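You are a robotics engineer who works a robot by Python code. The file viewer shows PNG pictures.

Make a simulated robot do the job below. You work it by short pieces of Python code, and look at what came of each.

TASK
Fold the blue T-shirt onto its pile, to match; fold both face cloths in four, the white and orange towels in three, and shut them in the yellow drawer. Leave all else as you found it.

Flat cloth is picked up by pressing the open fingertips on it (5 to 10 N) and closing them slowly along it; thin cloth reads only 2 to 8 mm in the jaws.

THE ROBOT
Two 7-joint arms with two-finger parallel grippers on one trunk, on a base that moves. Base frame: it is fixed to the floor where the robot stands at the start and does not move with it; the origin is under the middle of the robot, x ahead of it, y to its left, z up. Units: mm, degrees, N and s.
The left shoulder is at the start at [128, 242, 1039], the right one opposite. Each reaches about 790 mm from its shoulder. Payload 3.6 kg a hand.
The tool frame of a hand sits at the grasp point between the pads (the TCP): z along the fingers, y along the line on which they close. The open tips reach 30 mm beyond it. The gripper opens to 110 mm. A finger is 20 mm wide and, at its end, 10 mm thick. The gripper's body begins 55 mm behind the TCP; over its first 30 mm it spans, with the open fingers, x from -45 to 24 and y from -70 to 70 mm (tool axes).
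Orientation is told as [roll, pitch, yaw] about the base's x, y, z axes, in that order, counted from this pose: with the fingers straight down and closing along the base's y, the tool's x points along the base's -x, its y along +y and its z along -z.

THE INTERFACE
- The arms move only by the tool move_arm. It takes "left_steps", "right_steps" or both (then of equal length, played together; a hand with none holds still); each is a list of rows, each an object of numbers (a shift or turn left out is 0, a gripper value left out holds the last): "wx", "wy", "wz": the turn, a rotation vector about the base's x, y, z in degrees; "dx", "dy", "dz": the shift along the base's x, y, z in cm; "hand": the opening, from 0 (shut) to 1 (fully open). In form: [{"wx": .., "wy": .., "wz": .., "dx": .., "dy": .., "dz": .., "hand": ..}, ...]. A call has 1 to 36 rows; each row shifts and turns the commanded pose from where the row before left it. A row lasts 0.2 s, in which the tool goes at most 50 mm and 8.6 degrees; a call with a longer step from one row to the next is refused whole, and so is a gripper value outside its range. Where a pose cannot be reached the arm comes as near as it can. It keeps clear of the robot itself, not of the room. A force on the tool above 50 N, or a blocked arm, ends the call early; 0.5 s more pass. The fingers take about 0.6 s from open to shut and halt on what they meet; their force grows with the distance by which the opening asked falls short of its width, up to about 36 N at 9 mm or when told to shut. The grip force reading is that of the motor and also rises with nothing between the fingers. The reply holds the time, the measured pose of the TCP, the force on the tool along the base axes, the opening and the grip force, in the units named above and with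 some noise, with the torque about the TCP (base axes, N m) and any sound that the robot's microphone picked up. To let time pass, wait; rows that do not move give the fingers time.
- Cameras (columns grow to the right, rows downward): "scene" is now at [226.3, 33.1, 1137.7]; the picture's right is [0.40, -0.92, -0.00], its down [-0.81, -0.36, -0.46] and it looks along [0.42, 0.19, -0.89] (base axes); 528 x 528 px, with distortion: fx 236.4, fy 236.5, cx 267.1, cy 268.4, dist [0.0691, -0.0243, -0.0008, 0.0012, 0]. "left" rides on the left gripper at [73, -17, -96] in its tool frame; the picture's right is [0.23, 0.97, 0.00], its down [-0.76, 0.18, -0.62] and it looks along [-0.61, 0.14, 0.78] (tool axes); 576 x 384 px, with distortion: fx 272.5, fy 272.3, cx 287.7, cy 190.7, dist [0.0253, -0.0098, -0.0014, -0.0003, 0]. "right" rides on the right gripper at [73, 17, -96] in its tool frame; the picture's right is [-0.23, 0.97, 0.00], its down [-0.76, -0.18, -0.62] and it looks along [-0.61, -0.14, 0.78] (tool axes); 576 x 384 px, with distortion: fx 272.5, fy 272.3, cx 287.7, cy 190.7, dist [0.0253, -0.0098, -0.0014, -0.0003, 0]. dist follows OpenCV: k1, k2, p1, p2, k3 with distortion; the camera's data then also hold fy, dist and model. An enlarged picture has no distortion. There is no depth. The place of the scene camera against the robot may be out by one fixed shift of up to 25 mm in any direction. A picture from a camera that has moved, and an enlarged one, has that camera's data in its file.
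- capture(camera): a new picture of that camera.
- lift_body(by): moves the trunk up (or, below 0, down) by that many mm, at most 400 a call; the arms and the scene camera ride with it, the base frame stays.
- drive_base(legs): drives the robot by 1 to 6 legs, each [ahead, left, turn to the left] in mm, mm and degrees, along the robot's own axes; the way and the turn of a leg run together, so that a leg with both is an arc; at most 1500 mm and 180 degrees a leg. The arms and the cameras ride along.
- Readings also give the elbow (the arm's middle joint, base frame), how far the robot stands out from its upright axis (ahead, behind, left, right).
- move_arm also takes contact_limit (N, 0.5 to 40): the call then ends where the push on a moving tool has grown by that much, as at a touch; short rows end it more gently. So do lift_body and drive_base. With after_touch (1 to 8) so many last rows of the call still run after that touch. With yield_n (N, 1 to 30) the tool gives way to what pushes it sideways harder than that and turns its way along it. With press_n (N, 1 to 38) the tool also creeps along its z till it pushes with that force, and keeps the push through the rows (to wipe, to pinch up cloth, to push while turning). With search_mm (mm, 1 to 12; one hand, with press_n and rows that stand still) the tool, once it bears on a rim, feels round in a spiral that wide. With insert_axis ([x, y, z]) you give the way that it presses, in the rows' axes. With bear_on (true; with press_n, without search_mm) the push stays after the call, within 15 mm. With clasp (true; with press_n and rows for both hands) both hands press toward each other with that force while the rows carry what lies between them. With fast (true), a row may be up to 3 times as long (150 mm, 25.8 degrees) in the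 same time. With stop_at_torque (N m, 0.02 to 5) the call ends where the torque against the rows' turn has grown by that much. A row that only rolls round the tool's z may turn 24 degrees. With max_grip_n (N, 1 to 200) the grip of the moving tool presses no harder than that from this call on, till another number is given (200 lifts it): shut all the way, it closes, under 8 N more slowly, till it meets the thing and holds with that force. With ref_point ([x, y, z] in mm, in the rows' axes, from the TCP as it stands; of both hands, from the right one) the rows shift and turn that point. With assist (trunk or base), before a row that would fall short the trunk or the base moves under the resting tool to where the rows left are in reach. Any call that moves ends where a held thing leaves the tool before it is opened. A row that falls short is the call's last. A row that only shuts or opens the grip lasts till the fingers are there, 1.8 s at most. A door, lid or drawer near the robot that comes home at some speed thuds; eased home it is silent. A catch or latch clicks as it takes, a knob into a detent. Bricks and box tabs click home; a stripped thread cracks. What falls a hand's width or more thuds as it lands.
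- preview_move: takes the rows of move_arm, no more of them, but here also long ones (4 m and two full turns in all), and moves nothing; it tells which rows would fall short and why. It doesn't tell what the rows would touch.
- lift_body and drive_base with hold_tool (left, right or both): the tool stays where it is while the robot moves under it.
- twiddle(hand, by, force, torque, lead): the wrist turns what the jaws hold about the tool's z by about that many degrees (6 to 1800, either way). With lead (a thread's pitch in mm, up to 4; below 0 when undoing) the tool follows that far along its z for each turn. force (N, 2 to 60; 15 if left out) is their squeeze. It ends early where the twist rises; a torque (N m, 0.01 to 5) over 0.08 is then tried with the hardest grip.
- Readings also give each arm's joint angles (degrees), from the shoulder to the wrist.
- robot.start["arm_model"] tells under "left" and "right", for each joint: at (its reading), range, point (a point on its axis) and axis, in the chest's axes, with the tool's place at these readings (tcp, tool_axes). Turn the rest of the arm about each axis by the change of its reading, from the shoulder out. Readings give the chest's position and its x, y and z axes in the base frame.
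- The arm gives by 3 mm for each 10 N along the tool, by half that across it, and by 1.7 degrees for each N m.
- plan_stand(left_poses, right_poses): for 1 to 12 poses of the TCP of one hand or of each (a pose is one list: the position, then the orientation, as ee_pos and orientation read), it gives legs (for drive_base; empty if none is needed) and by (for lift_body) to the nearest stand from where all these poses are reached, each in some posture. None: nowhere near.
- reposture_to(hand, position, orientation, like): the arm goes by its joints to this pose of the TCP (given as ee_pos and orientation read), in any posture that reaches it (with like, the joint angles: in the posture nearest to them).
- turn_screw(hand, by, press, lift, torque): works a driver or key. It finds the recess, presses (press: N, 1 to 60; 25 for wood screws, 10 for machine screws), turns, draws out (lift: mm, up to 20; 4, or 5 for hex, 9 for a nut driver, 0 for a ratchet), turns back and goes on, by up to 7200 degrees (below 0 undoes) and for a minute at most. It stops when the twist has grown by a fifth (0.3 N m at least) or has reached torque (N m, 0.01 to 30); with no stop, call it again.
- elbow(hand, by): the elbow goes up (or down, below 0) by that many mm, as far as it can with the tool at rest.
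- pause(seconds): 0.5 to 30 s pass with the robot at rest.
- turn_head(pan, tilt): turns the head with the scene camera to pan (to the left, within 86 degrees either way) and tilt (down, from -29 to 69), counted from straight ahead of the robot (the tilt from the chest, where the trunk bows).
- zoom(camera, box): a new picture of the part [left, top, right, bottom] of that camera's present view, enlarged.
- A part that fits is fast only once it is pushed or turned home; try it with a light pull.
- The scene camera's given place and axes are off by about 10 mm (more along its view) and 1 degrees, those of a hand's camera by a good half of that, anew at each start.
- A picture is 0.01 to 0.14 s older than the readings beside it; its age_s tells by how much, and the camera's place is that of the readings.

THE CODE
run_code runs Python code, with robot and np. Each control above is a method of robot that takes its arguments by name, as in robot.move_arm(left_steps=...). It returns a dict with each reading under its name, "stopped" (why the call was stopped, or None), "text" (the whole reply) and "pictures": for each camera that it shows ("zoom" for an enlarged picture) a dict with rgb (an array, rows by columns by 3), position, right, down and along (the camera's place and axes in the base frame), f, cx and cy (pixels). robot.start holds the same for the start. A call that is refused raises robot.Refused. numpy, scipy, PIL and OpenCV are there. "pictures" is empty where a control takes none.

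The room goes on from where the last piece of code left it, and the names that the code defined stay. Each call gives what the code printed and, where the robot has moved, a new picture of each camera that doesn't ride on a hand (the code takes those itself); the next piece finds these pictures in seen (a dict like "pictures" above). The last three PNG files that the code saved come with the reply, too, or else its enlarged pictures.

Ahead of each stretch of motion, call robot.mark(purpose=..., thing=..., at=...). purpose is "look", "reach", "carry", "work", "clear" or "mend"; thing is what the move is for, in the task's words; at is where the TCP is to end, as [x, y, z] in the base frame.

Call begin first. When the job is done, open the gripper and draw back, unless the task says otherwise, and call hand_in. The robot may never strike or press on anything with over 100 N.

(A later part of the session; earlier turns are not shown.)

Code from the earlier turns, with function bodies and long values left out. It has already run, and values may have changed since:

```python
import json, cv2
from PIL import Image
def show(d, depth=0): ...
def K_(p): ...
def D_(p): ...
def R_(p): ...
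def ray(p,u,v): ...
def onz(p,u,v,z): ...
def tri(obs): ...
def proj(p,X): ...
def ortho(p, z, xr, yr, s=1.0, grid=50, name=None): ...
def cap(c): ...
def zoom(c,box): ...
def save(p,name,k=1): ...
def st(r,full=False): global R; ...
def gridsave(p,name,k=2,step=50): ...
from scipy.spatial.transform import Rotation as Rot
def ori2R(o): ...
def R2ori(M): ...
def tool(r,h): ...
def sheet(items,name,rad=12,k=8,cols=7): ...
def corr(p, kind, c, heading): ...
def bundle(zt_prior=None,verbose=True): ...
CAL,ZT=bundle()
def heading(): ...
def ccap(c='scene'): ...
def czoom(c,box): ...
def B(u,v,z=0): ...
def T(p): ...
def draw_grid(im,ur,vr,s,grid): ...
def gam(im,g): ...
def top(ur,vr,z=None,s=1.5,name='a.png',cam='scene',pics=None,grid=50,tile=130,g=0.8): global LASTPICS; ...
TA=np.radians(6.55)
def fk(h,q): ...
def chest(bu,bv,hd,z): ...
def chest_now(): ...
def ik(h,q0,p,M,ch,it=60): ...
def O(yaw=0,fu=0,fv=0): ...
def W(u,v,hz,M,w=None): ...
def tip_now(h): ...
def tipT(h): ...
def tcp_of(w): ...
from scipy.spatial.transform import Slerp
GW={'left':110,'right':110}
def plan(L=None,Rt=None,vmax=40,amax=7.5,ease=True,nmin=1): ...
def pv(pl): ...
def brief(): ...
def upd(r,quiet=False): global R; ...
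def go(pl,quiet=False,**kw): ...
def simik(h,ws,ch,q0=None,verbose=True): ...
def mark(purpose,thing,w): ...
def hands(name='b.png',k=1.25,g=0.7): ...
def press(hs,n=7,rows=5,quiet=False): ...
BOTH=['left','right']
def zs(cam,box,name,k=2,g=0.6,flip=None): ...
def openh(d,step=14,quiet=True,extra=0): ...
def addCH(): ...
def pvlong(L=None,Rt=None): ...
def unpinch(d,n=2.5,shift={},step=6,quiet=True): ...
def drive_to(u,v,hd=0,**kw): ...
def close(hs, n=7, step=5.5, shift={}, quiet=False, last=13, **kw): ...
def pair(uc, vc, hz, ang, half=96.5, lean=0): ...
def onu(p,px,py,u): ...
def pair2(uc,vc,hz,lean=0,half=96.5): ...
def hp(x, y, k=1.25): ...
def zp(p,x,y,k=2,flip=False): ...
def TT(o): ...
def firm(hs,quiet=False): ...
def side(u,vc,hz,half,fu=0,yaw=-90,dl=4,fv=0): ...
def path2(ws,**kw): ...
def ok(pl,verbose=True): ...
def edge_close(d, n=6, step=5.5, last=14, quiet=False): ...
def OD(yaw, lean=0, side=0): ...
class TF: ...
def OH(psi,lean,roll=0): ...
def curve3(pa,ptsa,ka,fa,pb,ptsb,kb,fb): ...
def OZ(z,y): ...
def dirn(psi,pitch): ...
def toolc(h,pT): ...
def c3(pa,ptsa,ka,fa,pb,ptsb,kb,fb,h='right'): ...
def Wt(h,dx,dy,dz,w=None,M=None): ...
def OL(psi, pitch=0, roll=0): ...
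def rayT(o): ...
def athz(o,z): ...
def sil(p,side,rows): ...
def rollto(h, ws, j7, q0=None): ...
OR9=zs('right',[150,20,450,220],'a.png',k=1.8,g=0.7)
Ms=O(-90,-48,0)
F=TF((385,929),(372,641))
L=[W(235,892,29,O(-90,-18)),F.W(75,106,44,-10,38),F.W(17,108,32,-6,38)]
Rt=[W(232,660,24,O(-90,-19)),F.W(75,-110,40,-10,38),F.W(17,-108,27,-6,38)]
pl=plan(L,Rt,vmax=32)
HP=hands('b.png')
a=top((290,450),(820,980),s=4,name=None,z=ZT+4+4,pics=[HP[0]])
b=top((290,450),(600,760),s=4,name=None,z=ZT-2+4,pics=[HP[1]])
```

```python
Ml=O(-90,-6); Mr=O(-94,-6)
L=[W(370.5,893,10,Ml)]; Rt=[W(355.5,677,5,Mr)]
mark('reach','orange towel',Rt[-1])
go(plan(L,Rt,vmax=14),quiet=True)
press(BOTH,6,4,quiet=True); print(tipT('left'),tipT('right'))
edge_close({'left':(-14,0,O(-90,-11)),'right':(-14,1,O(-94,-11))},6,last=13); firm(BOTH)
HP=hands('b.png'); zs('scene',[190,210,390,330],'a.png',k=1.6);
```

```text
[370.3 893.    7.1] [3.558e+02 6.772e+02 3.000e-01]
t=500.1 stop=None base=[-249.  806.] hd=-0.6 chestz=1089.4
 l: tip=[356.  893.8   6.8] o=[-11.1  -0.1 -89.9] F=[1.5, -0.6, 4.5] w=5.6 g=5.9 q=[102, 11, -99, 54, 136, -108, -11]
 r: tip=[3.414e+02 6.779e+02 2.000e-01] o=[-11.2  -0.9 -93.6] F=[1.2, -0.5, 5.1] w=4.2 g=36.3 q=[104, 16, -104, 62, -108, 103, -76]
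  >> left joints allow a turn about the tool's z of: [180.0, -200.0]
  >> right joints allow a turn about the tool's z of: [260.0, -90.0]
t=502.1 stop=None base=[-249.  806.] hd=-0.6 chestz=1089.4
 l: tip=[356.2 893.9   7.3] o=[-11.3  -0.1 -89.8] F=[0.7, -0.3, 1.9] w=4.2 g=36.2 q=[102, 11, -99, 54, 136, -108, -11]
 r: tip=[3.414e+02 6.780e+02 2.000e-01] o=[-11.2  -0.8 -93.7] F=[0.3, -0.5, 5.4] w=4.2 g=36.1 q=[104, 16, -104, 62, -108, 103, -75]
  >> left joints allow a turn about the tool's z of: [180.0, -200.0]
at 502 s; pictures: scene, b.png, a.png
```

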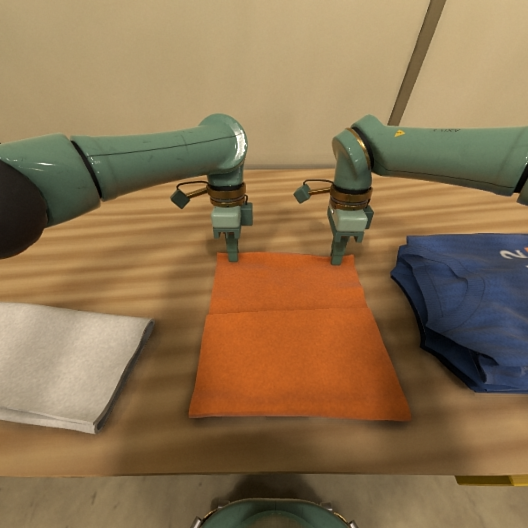

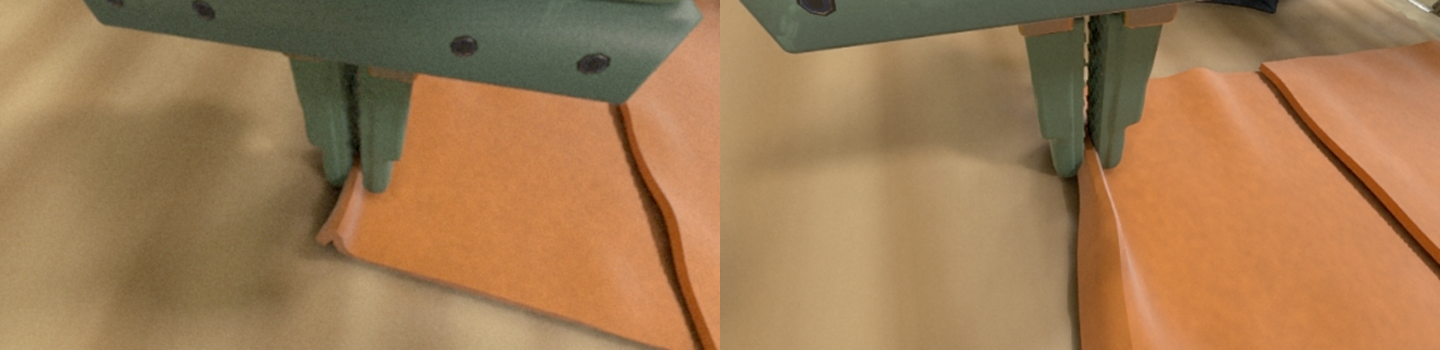

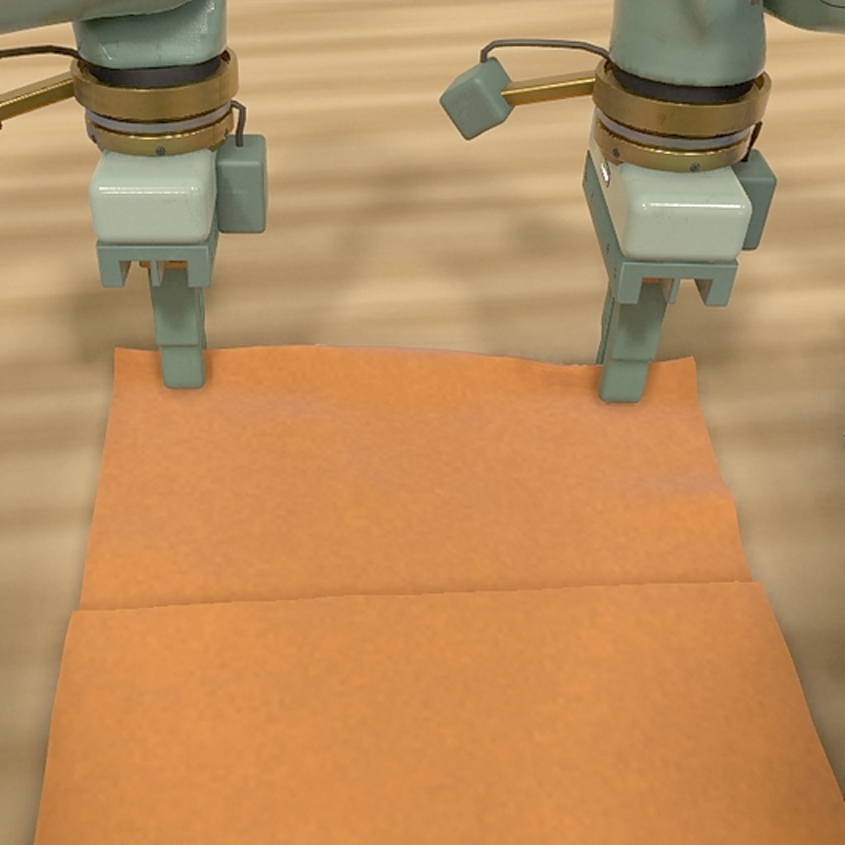

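```python
fr=[(0.04,42,-11),(0.2,88,-8),(0.49,112,-3),(0.76,90,3),(0.925,50,6),(1.0,27,7)]
L=[W(356-264*f,894-3*f,z+4,O(-90+3*f,l)) for f,z,l in fr]; Rt=[W(341-230*f,678-3*f,z*0.9,O(-94+8*f,l)) for f,z,l in fr]
mark('work','orange towel',Rt[-1])
pl=plan(L,Rt,vmax=26)
if ok(pl): go(pl)
HP=hands('b.png'); top((0,450),(550,1050),s=2,name='a.png',z=ZT+10);
```

```text
rows 15 every row is in reach
t=506.5 stop=None base=[-249.  806.] hd=-0.6 chestz=1089.2
 l: tip=[ 92.6 890.1  28.4] o=[  7.   -0.1 -87. ] F=[0.4, -0.1, 1.1] w=4.2 g=36.2 q=[115, 25, -108, 140, 107, -92, 57]
 r: tip=[111.2 675.   22. ] o=[  6.9  -0.3 -86.2] F=[0.0, 0.2, -0.2] w=4.2 g=36.1 q=[108, 38, -104, 141, -134, 98, -20]
  >> left joints allow a turn about the tool's z of: [260.0, -120.0]
  >> right joints allow a turn about the tool's z of: [220.0, -180.0]
at 507 s; pictures: scene, b.png, a.png
```

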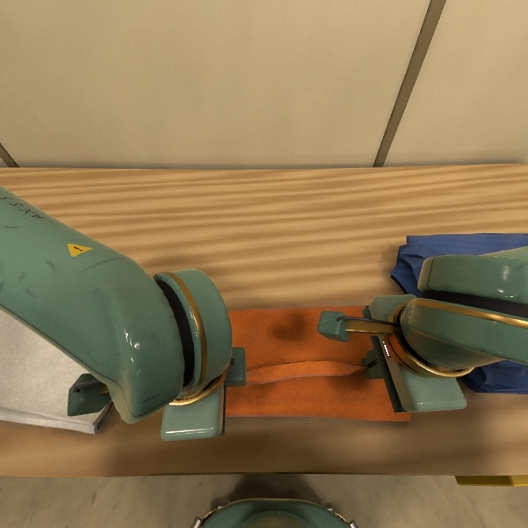

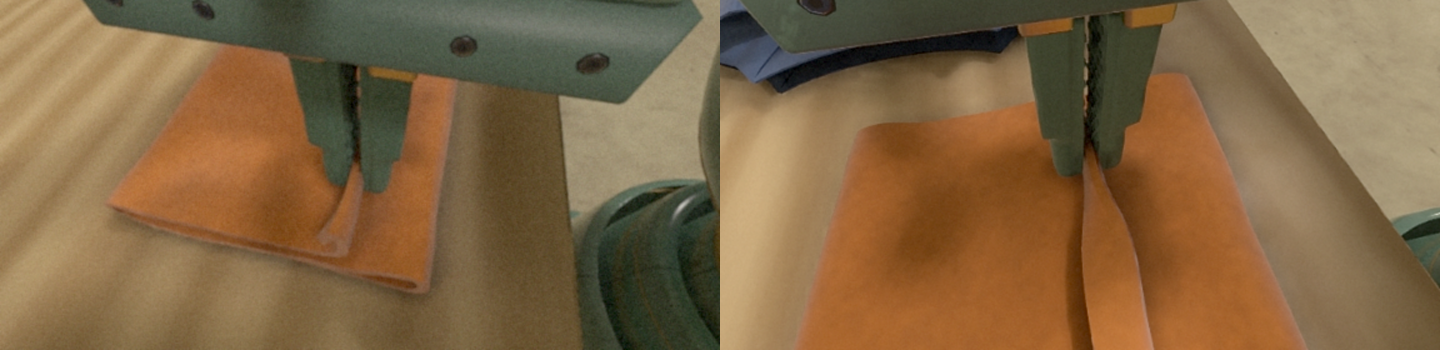

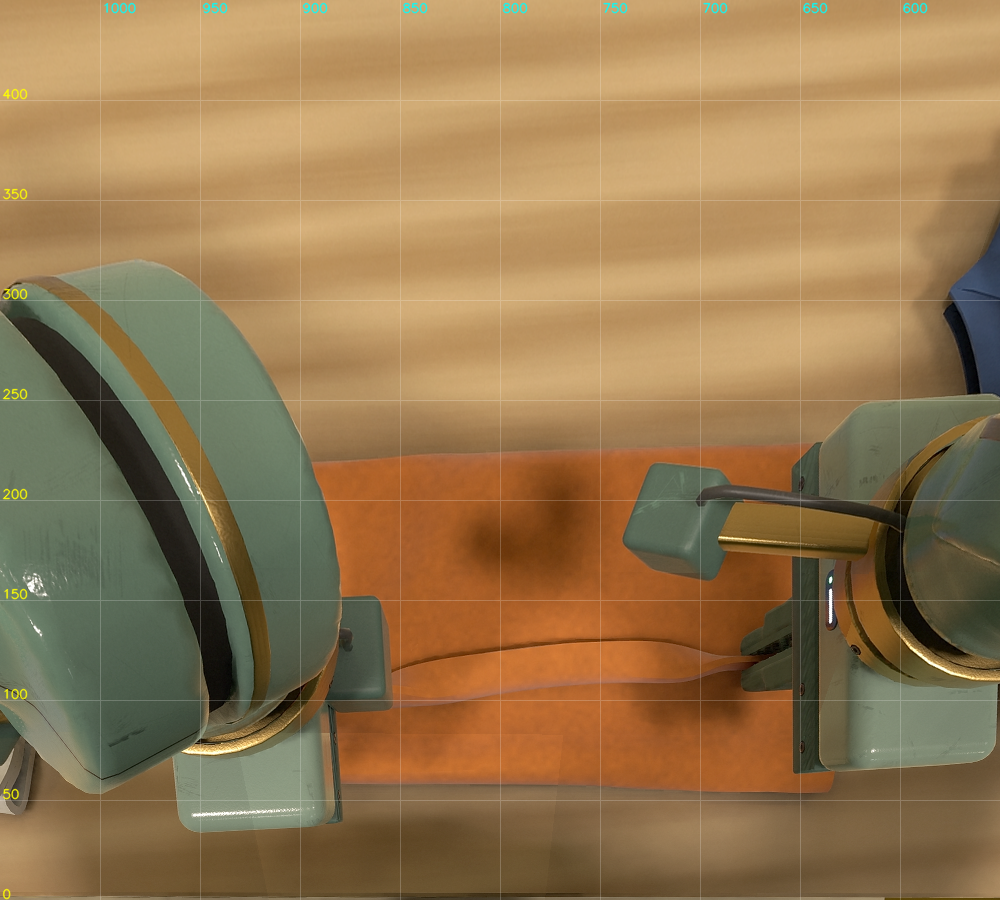

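```python
mark('clear','orange towel',W(130,620,130,O(-86,-4)))
GW['left']=4;GW['right']=4
go(plan([W(85,890,29,O(-87,4),26)],[W(104,675,24,O(-86,4),26)],vmax=3,ease=False),quiet=True)
L=[W(65,889,27,O(-87,-2)),W(43,888,27,O(-87,-8)),W(41,895,60,O(-87,-10)),W(120,985,140,O(-87,-4))]
Rt=[W(84,674,22,O(-86,-2)),W(60,673,22,O(-86,-8)),W(58,668,58,O(-86,-10)),W(120,610,145,O(-86,-4))]
pl=plan(L,Rt,vmax=28)
if ok(pl): go(pl)
HP=hands('b.png'); top((0,350),(550,1050),s=2,name='a.png',z=ZT+12); zs('scene',[170,290,430,440],'c.png',k=1.8);
```

```text
rows 10 every row is in reach
t=510.8 stop=None base=[-249.  806.] hd=-0.6 chestz=1089.2
 l: tip=[119.6 984.5 140.4] o=[ -4.2   0.4 -87.2] F=[0.1, -0.1, 0.5] w=26.2 g=0.1 q=[130, 50, -101, 134, 145, -104, 28]
 r: tip=[120.1 609.6 144.7] o=[ -3.9   0.  -85.6] F=[-0.2, -0.3, -0.1] w=26.2 g=0.1 q=[124, 52, -93, 133, -106, 112, -51]
  >> left joints allow a turn about the tool's z of: [230.0, -180.0]
  >> right joints allow a turn about the tool's z of: [250.0, -120.0]
at 511 s; pictures: scene, b.png, a.png, c.png
```

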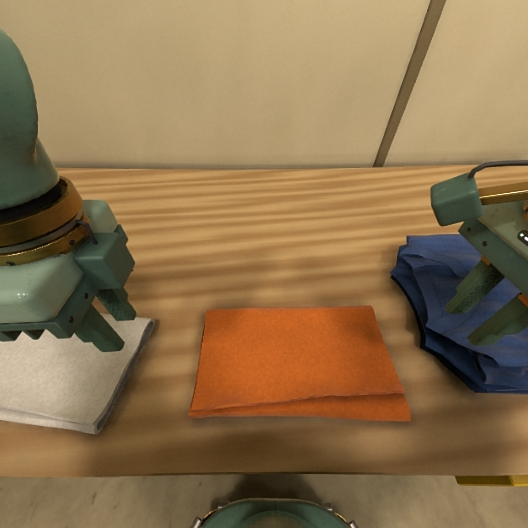

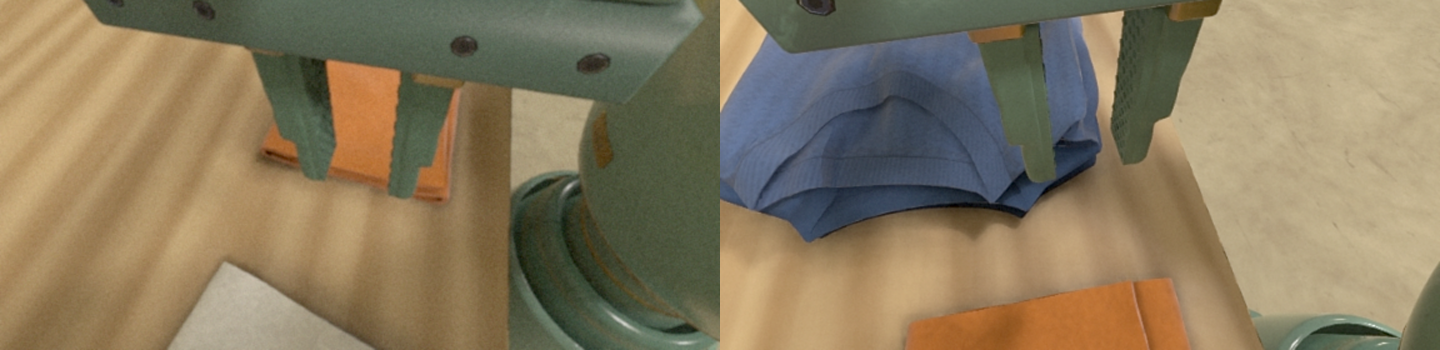

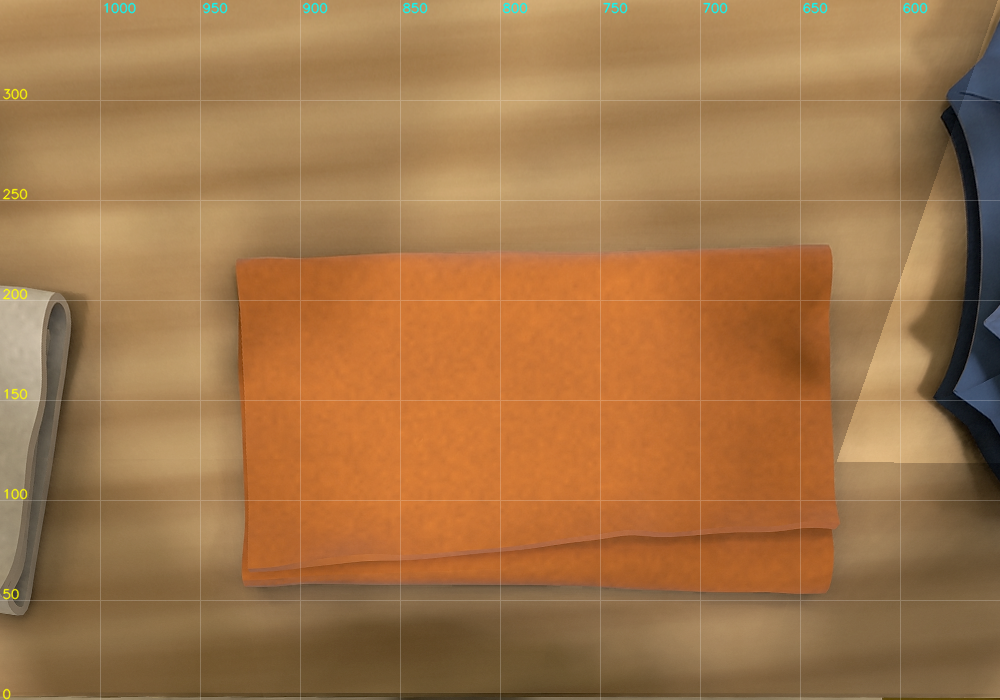

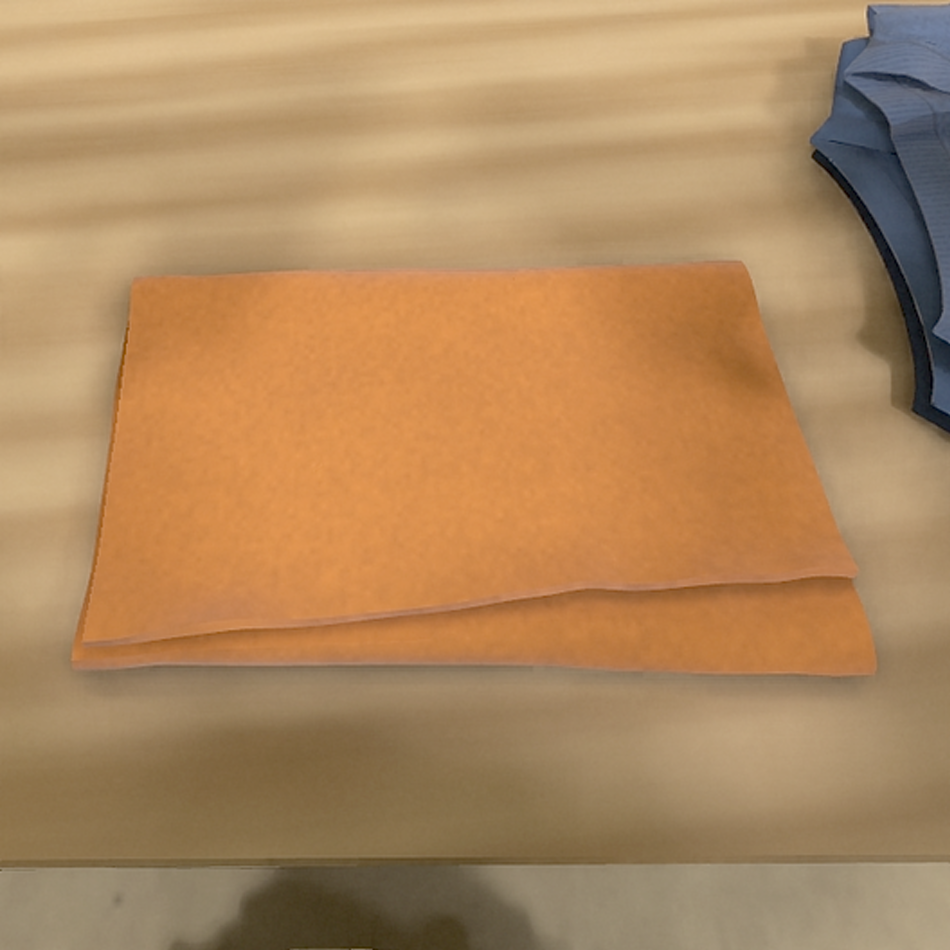

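```python
top((-1600,200),(-700,1300),s=0.45,name='a.png',z=0,pics=HP+[OR9],grid=200)
Image.fromarray(np.vstack([cv2.resize(gam(p['rgb'],.7)[::-1,::-1],None,fx=1.4,fy=1.4,interpolation=cv2.INTER_CUBIC) for p in HP])).save('b.png')
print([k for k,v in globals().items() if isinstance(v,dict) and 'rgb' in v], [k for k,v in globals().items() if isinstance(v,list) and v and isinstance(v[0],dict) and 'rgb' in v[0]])
import os; print(sorted(os.listdir('.'))[:80])
```

```text
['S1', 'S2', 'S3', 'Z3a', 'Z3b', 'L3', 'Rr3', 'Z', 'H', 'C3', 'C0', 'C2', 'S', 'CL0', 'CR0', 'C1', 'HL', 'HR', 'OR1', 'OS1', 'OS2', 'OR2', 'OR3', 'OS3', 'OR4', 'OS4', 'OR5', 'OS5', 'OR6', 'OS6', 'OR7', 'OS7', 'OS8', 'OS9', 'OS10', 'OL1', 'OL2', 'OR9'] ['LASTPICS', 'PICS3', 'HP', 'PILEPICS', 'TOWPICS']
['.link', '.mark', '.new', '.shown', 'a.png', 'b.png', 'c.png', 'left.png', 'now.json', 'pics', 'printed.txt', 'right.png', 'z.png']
at 511 s; pictures: a.png, b.png
```

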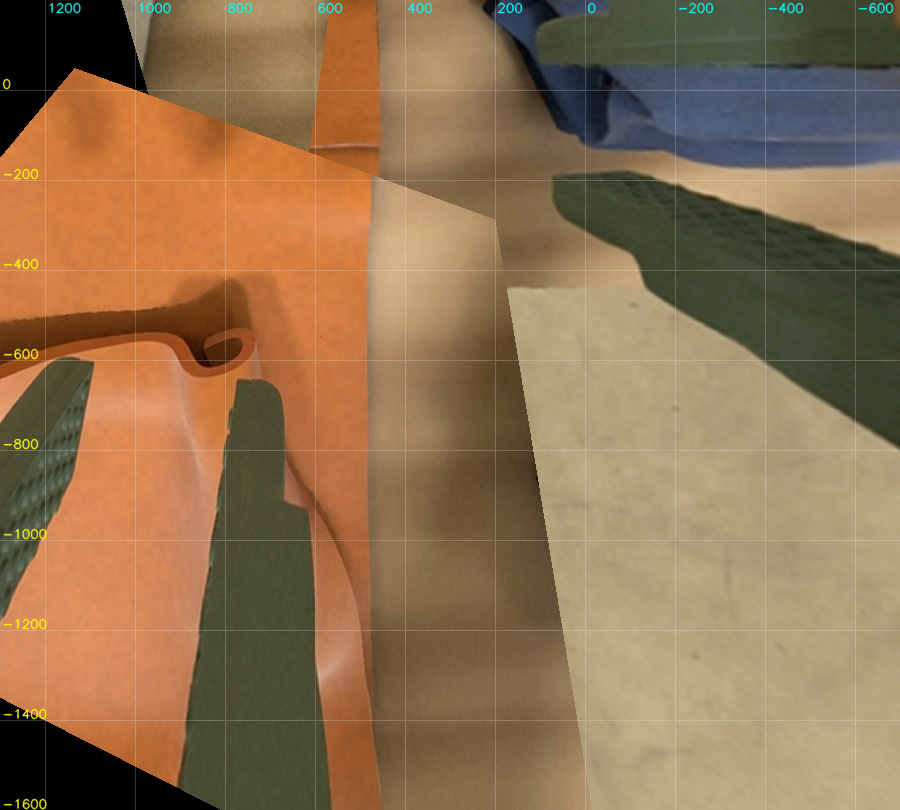

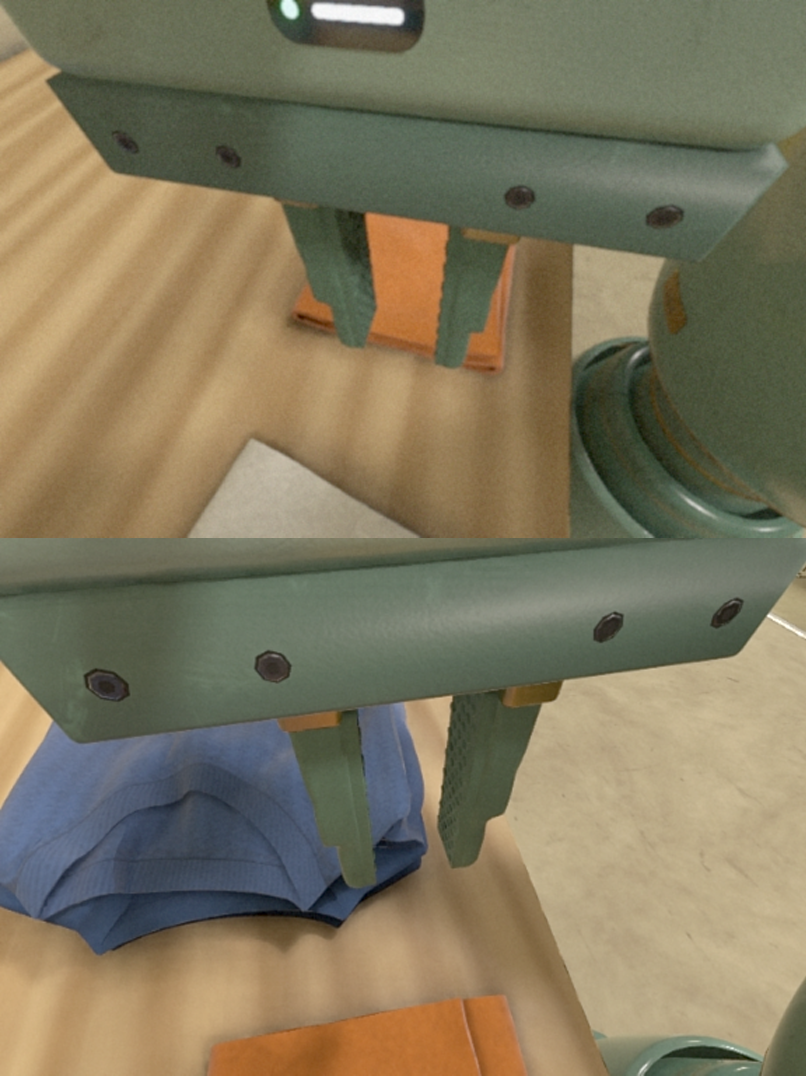

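```python
top((-2400,200),(-1200,1300),s=0.36,name='a.png',z=0,pics=[HP[1]],grid=200);
```

```text
at 511 s; pictures: a.png
```

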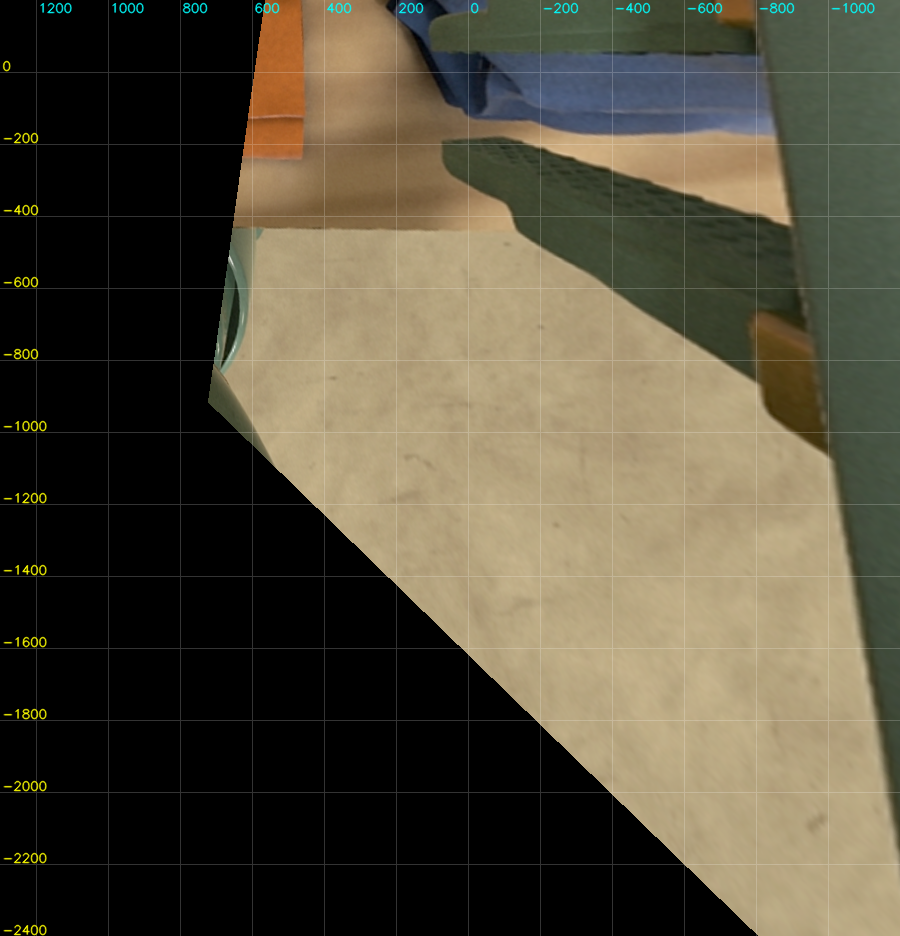

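```python
hzH=713-ZT
for bu,bv in [(-660,520),(-720,520)]:
    ch=chest(bu,bv,0,1089); print(bu,bv)
    ws=[W(bu+369+30,bv-220,100,O(-88,20)),W(-200,290,-20,O(-90,55)),W(-110,285,hzH+20,O(-90,68)),W(-34,285,hzH-5,O(-90,68)),W(-150,285,hzH-5,O(-90,68)),W(-270,285,hzH-5,O(-90,68)),W(-380,285,hzH-5,O(-90,68))]
    simik('right',ws,ch)
```

```text
-660 520
r [-261.  300.  901.] err 40.8 7.1 q [ 127.   62. -108.  142. -132.   97.  -34.] elb [-391.   15. 1142.] d 251.0
r [-200.  290.  781.] err 147.9 28.4 q [ 137.  -21. -145.  142. -162.   88.   88.] elb [-298.  406. 1219.] d 251.0
r [-110.  285.  733.] err 216.4 37.0 q [ 128.  -21. -145.  135. -162.   91.   84.] elb [-280.  406. 1175.] d 286.0
r [-34. 285. 708.] err 162.4 39.5 q [ 118.    1. -145.  113. -162.   80.   59.] elb [-242.  290. 1134.] d 382.0
r [-150.  285.  708.] err 198.1 40.7 q [ 122.  -21. -145.  135. -162.   97.   85.] elb [-272.  406. 1148.] d 285.0
r [-270.  285.  708.] err 124.1 47.3 q [ 109.  -21. -145.  141. -162.  119.   88.] elb [-265.  406. 1086.] d 254.0
r [-380.  285.  708.] err 83.1 54.0 q [  89.  -21. -145.  141. -162.  141.   85.] elb [-283.  406.  985.] d 258.0
-720 520
r [-321.  300.  901.] err 40.8 7.1 q [ 127.   62. -108.  142. -132.   97.  -34.] elb [-451.   15. 1142.] d 251.0
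r [-200.  290.  781.] err 73.9 26.6 q [ 130.   19. -145.  138. -162.   85.   38.] elb [-330.  193. 1192.] d 270.0
r [-110.  285.  733.] err 183.8 36.4 q [ 124.   -4. -145.  121. -162.   83.   64.] elb [-311.  316. 1166.] d 345.0
r [-34. 285. 708.] err 95.5 40.9 q [ 111.   10. -145.   95. -162.   68.   52.] elb [-300.  240. 1095.] d 450.0
r [-150.  285.  708.] err 242.5 38.0 q [ 124.  -21. -145.  130. -162.   88.   82.] elb [-335.  406. 1159.] d 309.0
r [-270.  285.  708.] err 158.1 43.8 q [ 117.  -21. -145.  139. -162.  108.   88.] elb [-328.  406. 1124.] d 266.0
r [-380.  285.  708.] err 101.6 50.2 q [ 101.  -21. -145.  142. -162.  129.   88.] elb [-328.  406. 1043.] d 252.0
at 511 s; pictures: none, as the robot has not moved
```

```python
robot.mark(purpose='reach',thing='yellow drawer',at=[float(x) for x in tcp_of(W(-34,285,hzH-5,O(-90,68)))])
drive_to(-720,520)
def baseT():
    x,y,h=R['robot x, y, heading']; t=T(np.array([x,y,0])); return t[0],t[1],h-np.degrees(TA)
print(baseT())
DS=zs('scene',[250,150,480,330],'a.png',k=1.9,g=0.7); HP=hands('b.png')
```

```text
t=514.1 stop=None base=[-722.  519.] hd=-0.3 chestz=1089.4
 l: tip=[-356.8  699.8  140.4] o=[ -4.1   0.5 -86.5] F=[0.2, -0.3, 0.7] w=26.2 g=0.0 q=[130, 50, -101, 134, 145, -104, 28]
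 r: tip=[-351.4  325.2  145.3] o=[ -3.9   0.  -85. ] F=[-0.1, -0.6, -0.3] w=26.2 g=0.0 q=[124, 52, -93, 133, -106, 112, -51]
(np.float64(-721.7605915847565), np.float64(519.4218212928893), np.float64(-0.34999999999999964))
at 514 s; pictures: scene, a.png, b.png
```

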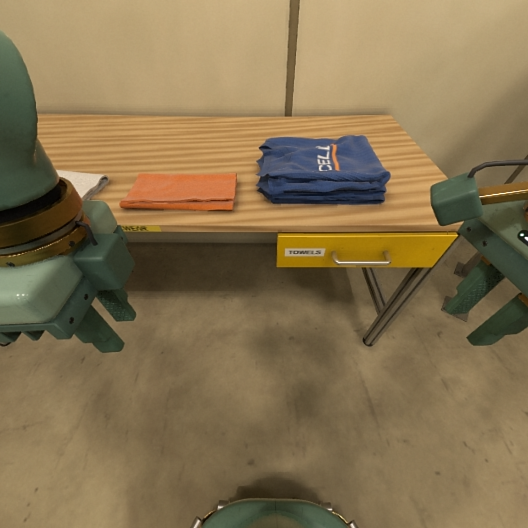

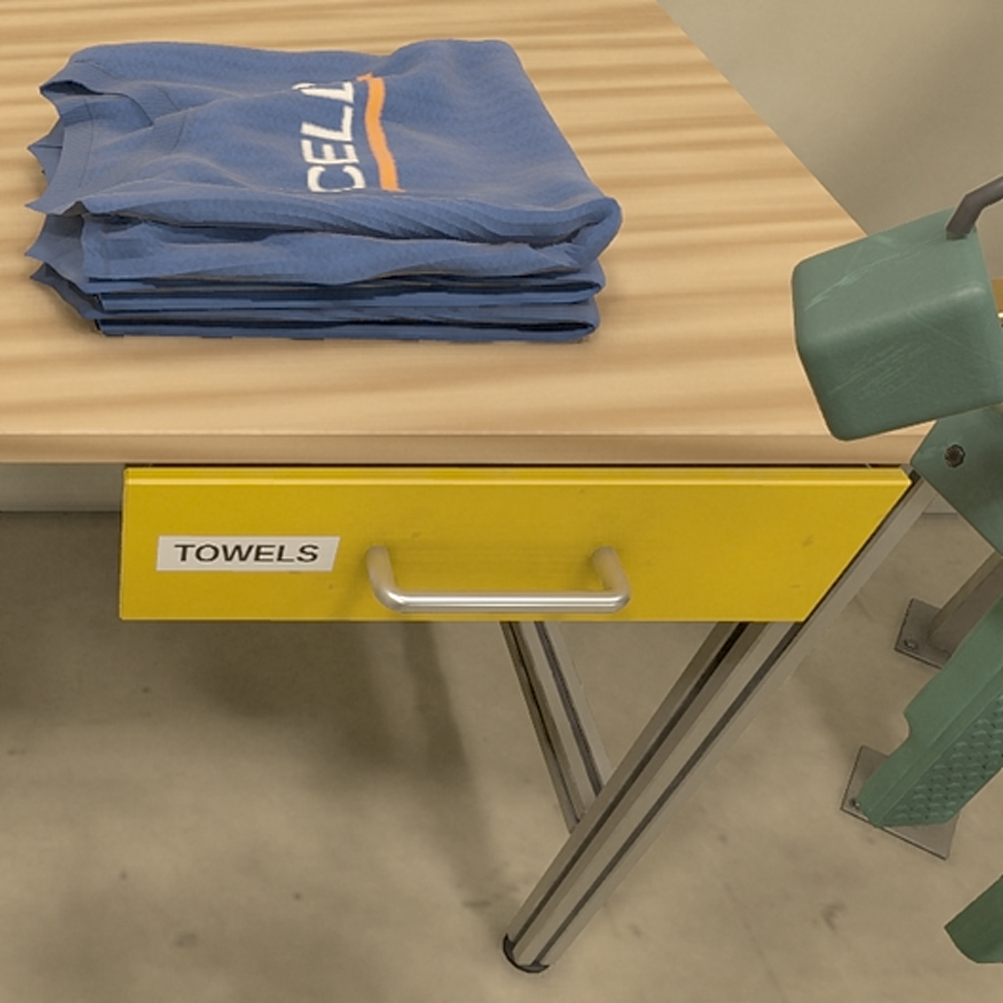

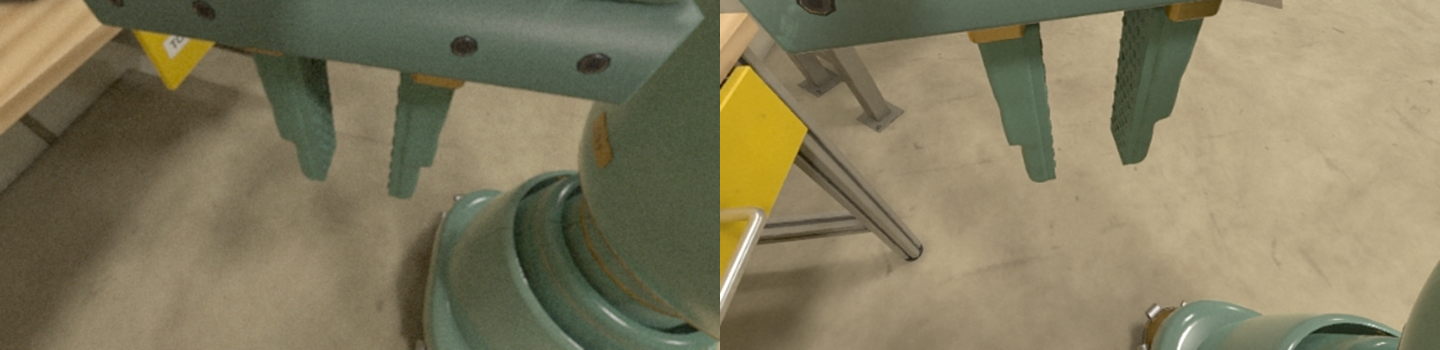

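```python
for px in [(400,600),(620,600),(510,601)]: print(onu(*zp(DS,*px,1.9),-48))
print(TT([zp(DS,621,598,1.9),hp(759,215)]))
Mh=O(-90,66)
ws=[W(-230,305,90,O(-88,12),36),W(-130,288,-15,O(-90,45)),W(-88,285,hzH+17,Mh,36)]
pl=plan(None,ws); ok(pl)
pvlong(None,ws+[W(-34,285,hzH-6,Mh)]+[W(u,285,hzH-6,Mh) for u in (-100,-170,-240,-300,-350,-400)])
bu,bv,bh=baseT(); ch=chest(bu,bv,bh,1089)
def dense(h,ws,n=4):
    t,M=tip_now(h); out=[]
    for w in ws:
        sl=Slerp([0,1],Rot.from_matrix([M,w[1]]))
        for f in np.linspace(0,1,n+1)[1:]: out.append((t+(w[0]-t)*f,sl(f).as_matrix(),None))
        t,M=w[0],w[1]
    return out
def simd(h,ws,ch,n=5):
    q=np.array(R[h+'_joint angles']); d=dense(h,ws,n)
    for i in range(len(ws)):
        q,_=simik(h,d[i*n:i*n+n-1],ch,q,False); q,_=simik(h,[ws[i]],ch,q)
simd('right',ws+[W(-34,285,hzH-6,Mh)]+[W(u,285,hzH-6,Mh) for u in (-170,-300,-350,-400)],ch)
```

```text
[-48. 349. -90.]
[-48. 219. -89.]
[-48. 284. -90.]
(array([-70., 230., -67.]), [4.3, 4.3])
rows 12 right hand would fall short: row 9, 10, 11, 12 (row 9: joint 5 at its end (1 is at the shoulder); short by 28.0 mm and 7.0 degrees; another posture of the arm reaches the last pose; with assist the robot looks for a place from which the rows are in reach)
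right hand would fall short: row 2, 3, 4, 5, 6, 7, 8, 9, 10 (row 2: joint 5 at its end (1 is at the shoulder); short by 19.0 mm and 4.0 degrees; another posture of the arm reaches the last pose; with assist the robot looks for a place from which the rows are in reach)
r [-230.  305.  891.] err 0.0 0.0 q [ 118.   52. -101.  122. -124.   97.  -51.] elb [-406.   47. 1128.] d 341.0
r [-130.  288.  786.] err 25.6 10.6 q [ 121.   41. -140.  118. -162.   62.    6.] elb [-370.   87. 1133.] d 358.0
r [-88. 285. 730.] err 116.3 37.4 q [ 119.    9. -145.  111. -162.   76.   51.] elb [-308.  245. 1139.] d 387.0
r [-34. 285. 707.] err 78.1 39.1 q [ 110.   12. -145.   93. -162.   65.   49.] elb [-305.  227. 1090.] d 456.0
r [-170.  285.  707.] err 230.2 37.0 q [ 124.  -21. -145.  131. -162.   88.   82.] elb [-338.  403. 1160.] d 301.0
r [-300.  285.  707.] err 141.7 44.1 q [ 115.  -21. -145.  141. -162.  111.   88.] elb [-329.  403. 1114.] d 256.0
r [-350.  285.  707.] err 114.8 47.3 q [ 108.  -21. -145.  142. -162.  120.   88.] elb [-327.  403. 1078.] d 251.0
r [-400.  285.  707.] err 93.7 50.4 q [  99.  -21. -145.  142. -162.  131.   87.] elb [-332.  403. 1033.] d 251.0
at 514 s; pictures: scene
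```

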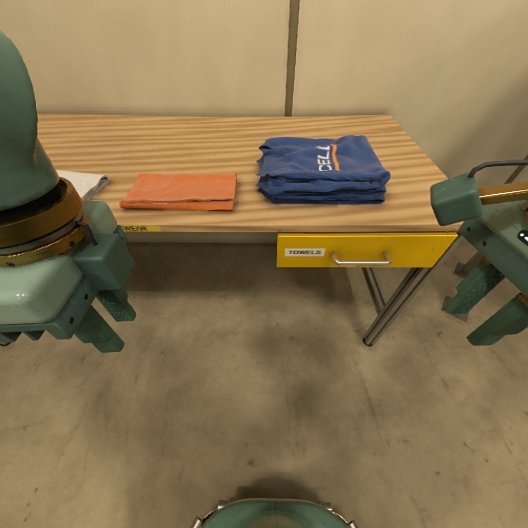

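```python
Mh=O(-90,30)
def Wbar(ub,lean,past=14,v=285,w=None,zb=712):
    a=np.radians(lean); return W(ub+past*np.sin(a),v,zb-ZT-past*np.cos(a),O(-90,lean),w)
ws=[W(-230,305,100,O(-88,10),28),W(-110,288,0,O(-90,26)),Wbar(-48,30,-32,w=28)]
pl=plan(None,ws); ok(pl)
pull=[Wbar(-48,30)]+[Wbar(u,l) for u,l in ((-100,28),(-170,22),(-240,14),(-300,6),(-350,0),(-400,-6),(-440,-12))]
pvlong(None,ws+pull)
simd('right',ws+pull,ch)
```

```text
rows 11 every row is in reach
every row is in reach
r [-230.  305.  901.] err 0.0 0.0 q [ 119.   51. -100.  120. -122.   99.  -54.] elb [-404.   50. 1132.] d 349.0
r [-110.  288.  801.] err 0.0 0.0 q [ 108.   45. -111.  104. -137.   70.  -41.] elb [-377.   73. 1090.] d 417.0
r [-64. 285. 740.] err 0.0 0.0 q [ 102.   38. -116.   90. -139.   56.  -35.] elb [-356.  102. 1062.] d 467.0
r [-41. 285. 700.] err 0.0 0.0 q [  97.   33. -116.   78. -136.   50.  -36.] elb [-344.  126. 1036.] d 502.0
r [-93. 285. 700.] err 0.0 0.0 q [ 100.   38. -120.   92. -142.   54.  -28.] elb [-357.  101. 1049.] d 459.0
r [-165.  285.  699.] err 0.0 0.0 q [ 102.   44. -121.  106. -144.   61.  -27.] elb [-375.   76. 1057.] d 410.0
r [-237.  285.  698.] err 0.0 0.0 q [ 101.   49. -121.  116. -143.   68.  -29.] elb [-394.   56. 1056.] d 368.0
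r [-299.  285.  698.] err 0.0 0.0 q [  99.   53. -119.  123. -140.   75.  -32.] elb [-409.   43. 1050.] d 337.0
r [-350.  285.  698.] err 0.0 0.0 q [  96.   55. -118.  129. -139.   79.  -33.] elb [-421.   34. 1043.] d 312.0
r [-401.  285.  698.] err 0.0 0.0 q [  93.   58. -117.  134. -139.   83.  -33.] elb [-433.   26. 1034.] d 289.0
r [-443.  285.  698.] err 0.0 0.0 q [  90.   59. -116.  137. -137.   85.  -34.] elb [-443.   22. 1025.] d 277.0
at 514 s; pictures: scene
```

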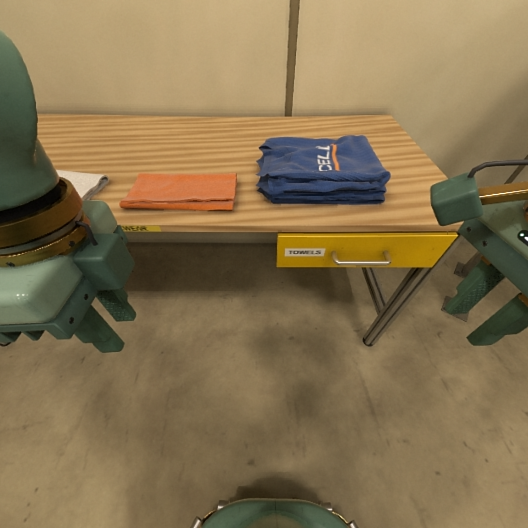

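```python
mark('reach','yellow drawer',Wbar(-48,30))
go(pl)
DR=zs('right',[130,0,450,213],'a.png',k=1.8,g=0.8); DS2=zs('scene',[300,180,420,300],'b.png',k=1.7,g=0.7)
```

```text
t=516.9 stop=None base=[-721.  520.] hd=-0.3 chestz=1089.1
 l: tip=[-355.6  700.1  140.2] o=[ -4.2   0.4 -86.5] F=[0.3, -0.1, 0.8] w=26.2 g=0.1 q=[130, 50, -101, 134, 145, -104, 28]
 r: tip=[-63.4 285.4 -61.4] o=[ 29.9  -0.2 -90.1] F=[-0.3, 1.1, 0.2] w=29.0 g=0.1 q=[92, 41, -100, 89, -145, 65, -44]
  >> right joints allow a turn about the tool's z of: [240.0, -160.0]
at 517 s; pictures: scene, a.png, b.png
```

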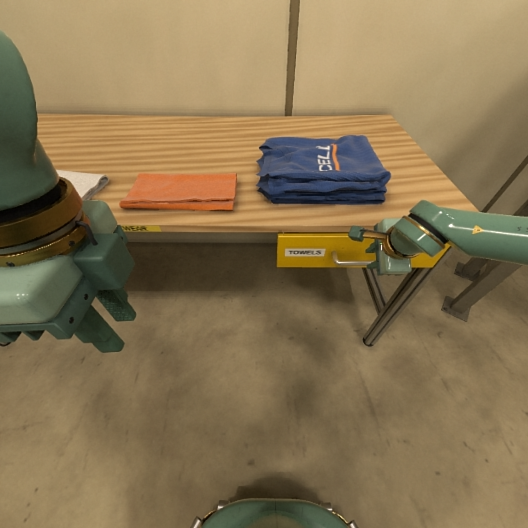

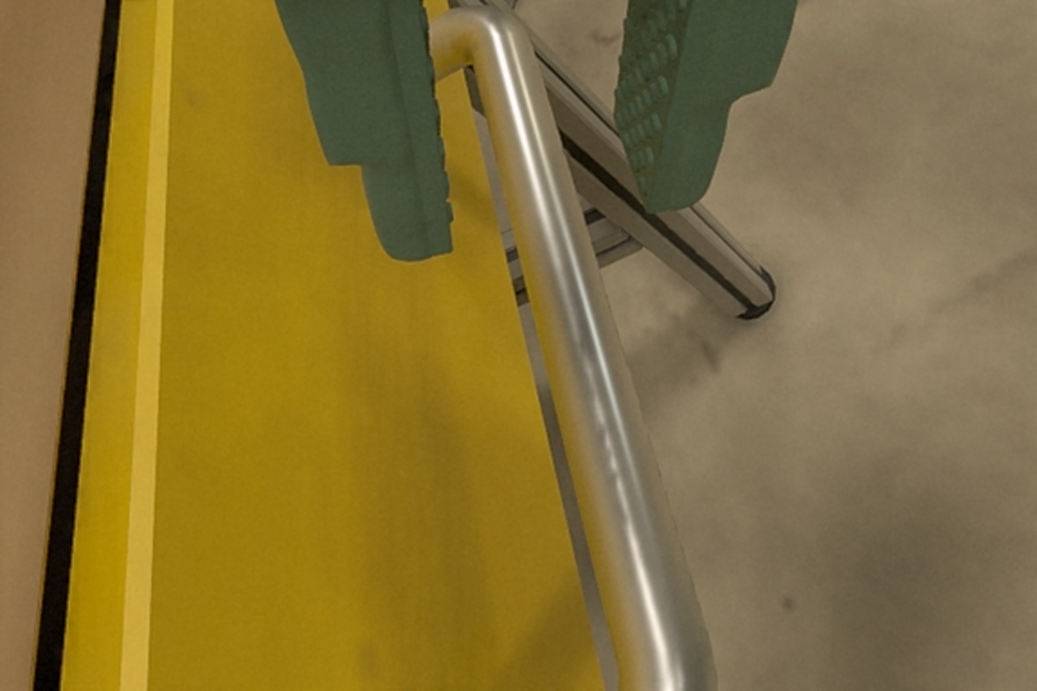

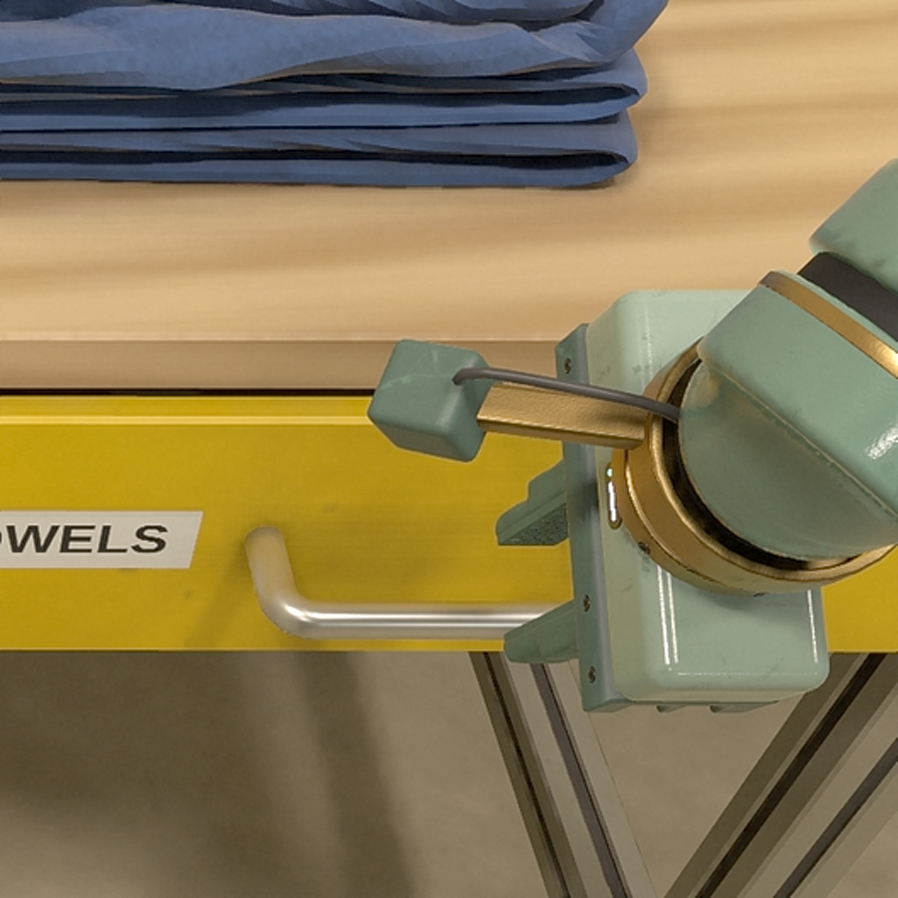

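```python
def linex(pa,a1,a2,pb,b):
    o,d1=ray(*a1); _,d2=ray(*a2); n=np.cross(d1,d2); o2,d=ray(*b); x=o2+d*((o-o2)@n)/(d@n); t=T(x); t[2]-=ZT; return t.round(1)
bar=linex(DR,zp(DR,515,100,1.8,True),zp(DR,657,620,1.8,True),DS2,zp(DS2,420,621,1.7)); print(bar,toolc('right',bar))
fr=linex(DR,zp(DR,163,50,1.8,True),zp(DR,136,650,1.8,True),DS2,zp(DS2,300,421,1.7)); print('front top edge',fr,toolc('right',fr))
fb=linex(DR,zp(DR,478,130,1.8,True),zp(DR,595,650,1.8,True),DS2,zp(DS2,300,651,1.7)); print('front bottom edge',fb,toolc('right',fb))
```

```text
[-53.8 310.  -85.3] [24.7 -3.6 25.4]
front top edge [-504.1  548.7  411. ] [ 260.5 -146.7 -630.3]
front bottom edge [ -16.   331.5 -145.4] [46.5 -0.8 96.3]
at 517 s; pictures: none, as the robot has not moved
```

```python
w=Wbar(-53.8,30,15,zb=715.5,w=28)
mark('reach','yellow drawer',w)
r=go(plan(None,[w],vmax=14),quiet=True)
openh({'right':16},step=6); brief()
ws=[Wbar(-75,29,15,zb=715.5)]
mark('work','yellow drawer',Wbar(-360,13,15,zb=715.5))
go(plan(None,ws,vmax=5),contact_limit=25)
DS2=zs('scene',[250,180,480,330],'b.png',k=1.7,g=0.7)
```

```text
t=519.7 stop=None base=[-721.  520.] hd=-0.3 chestz=1089.1
 l: tip=[-355.6  700.1  140.1] o=[ -4.2   0.4 -86.5] F=[0.4, -0.1, 0.7] w=26.2 g=0.1 q=[130, 50, -101, 134, 145, -104, 28]
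 r: tip=[-46.4 285.1 -98.4] o=[ 30.2   0.4 -89.8] F=[-0.5, 1.3, 0.0] w=16.1 g=0.0 q=[87, 37, -99, 80, -144, 59, -45]
  >> right joints allow a turn about the tool's z of: [240.0, -160.0]
t=521.3 stop=None base=[-721.  520.] hd=-0.3 chestz=1089.1
 l: tip=[-355.6  700.2  140.1] o=[ -4.2   0.4 -86.5] F=[0.4, -0.2, 0.7] w=26.2 g=0.0 q=[130, 50, -101, 134, 145, -104, 28]
 r: tip=[-66.8 284.5 -96.6] o=[ 29.1  -0.2 -90.1] F=[2.9, 1.5, 3.3] w=16.8 g=1.7 q=[88, 39, -100, 86, -147, 62, -43]
  >> right joints allow a turn about the tool's z of: [230.0, -160.0]
at 521 s; pictures: scene, b.png
```

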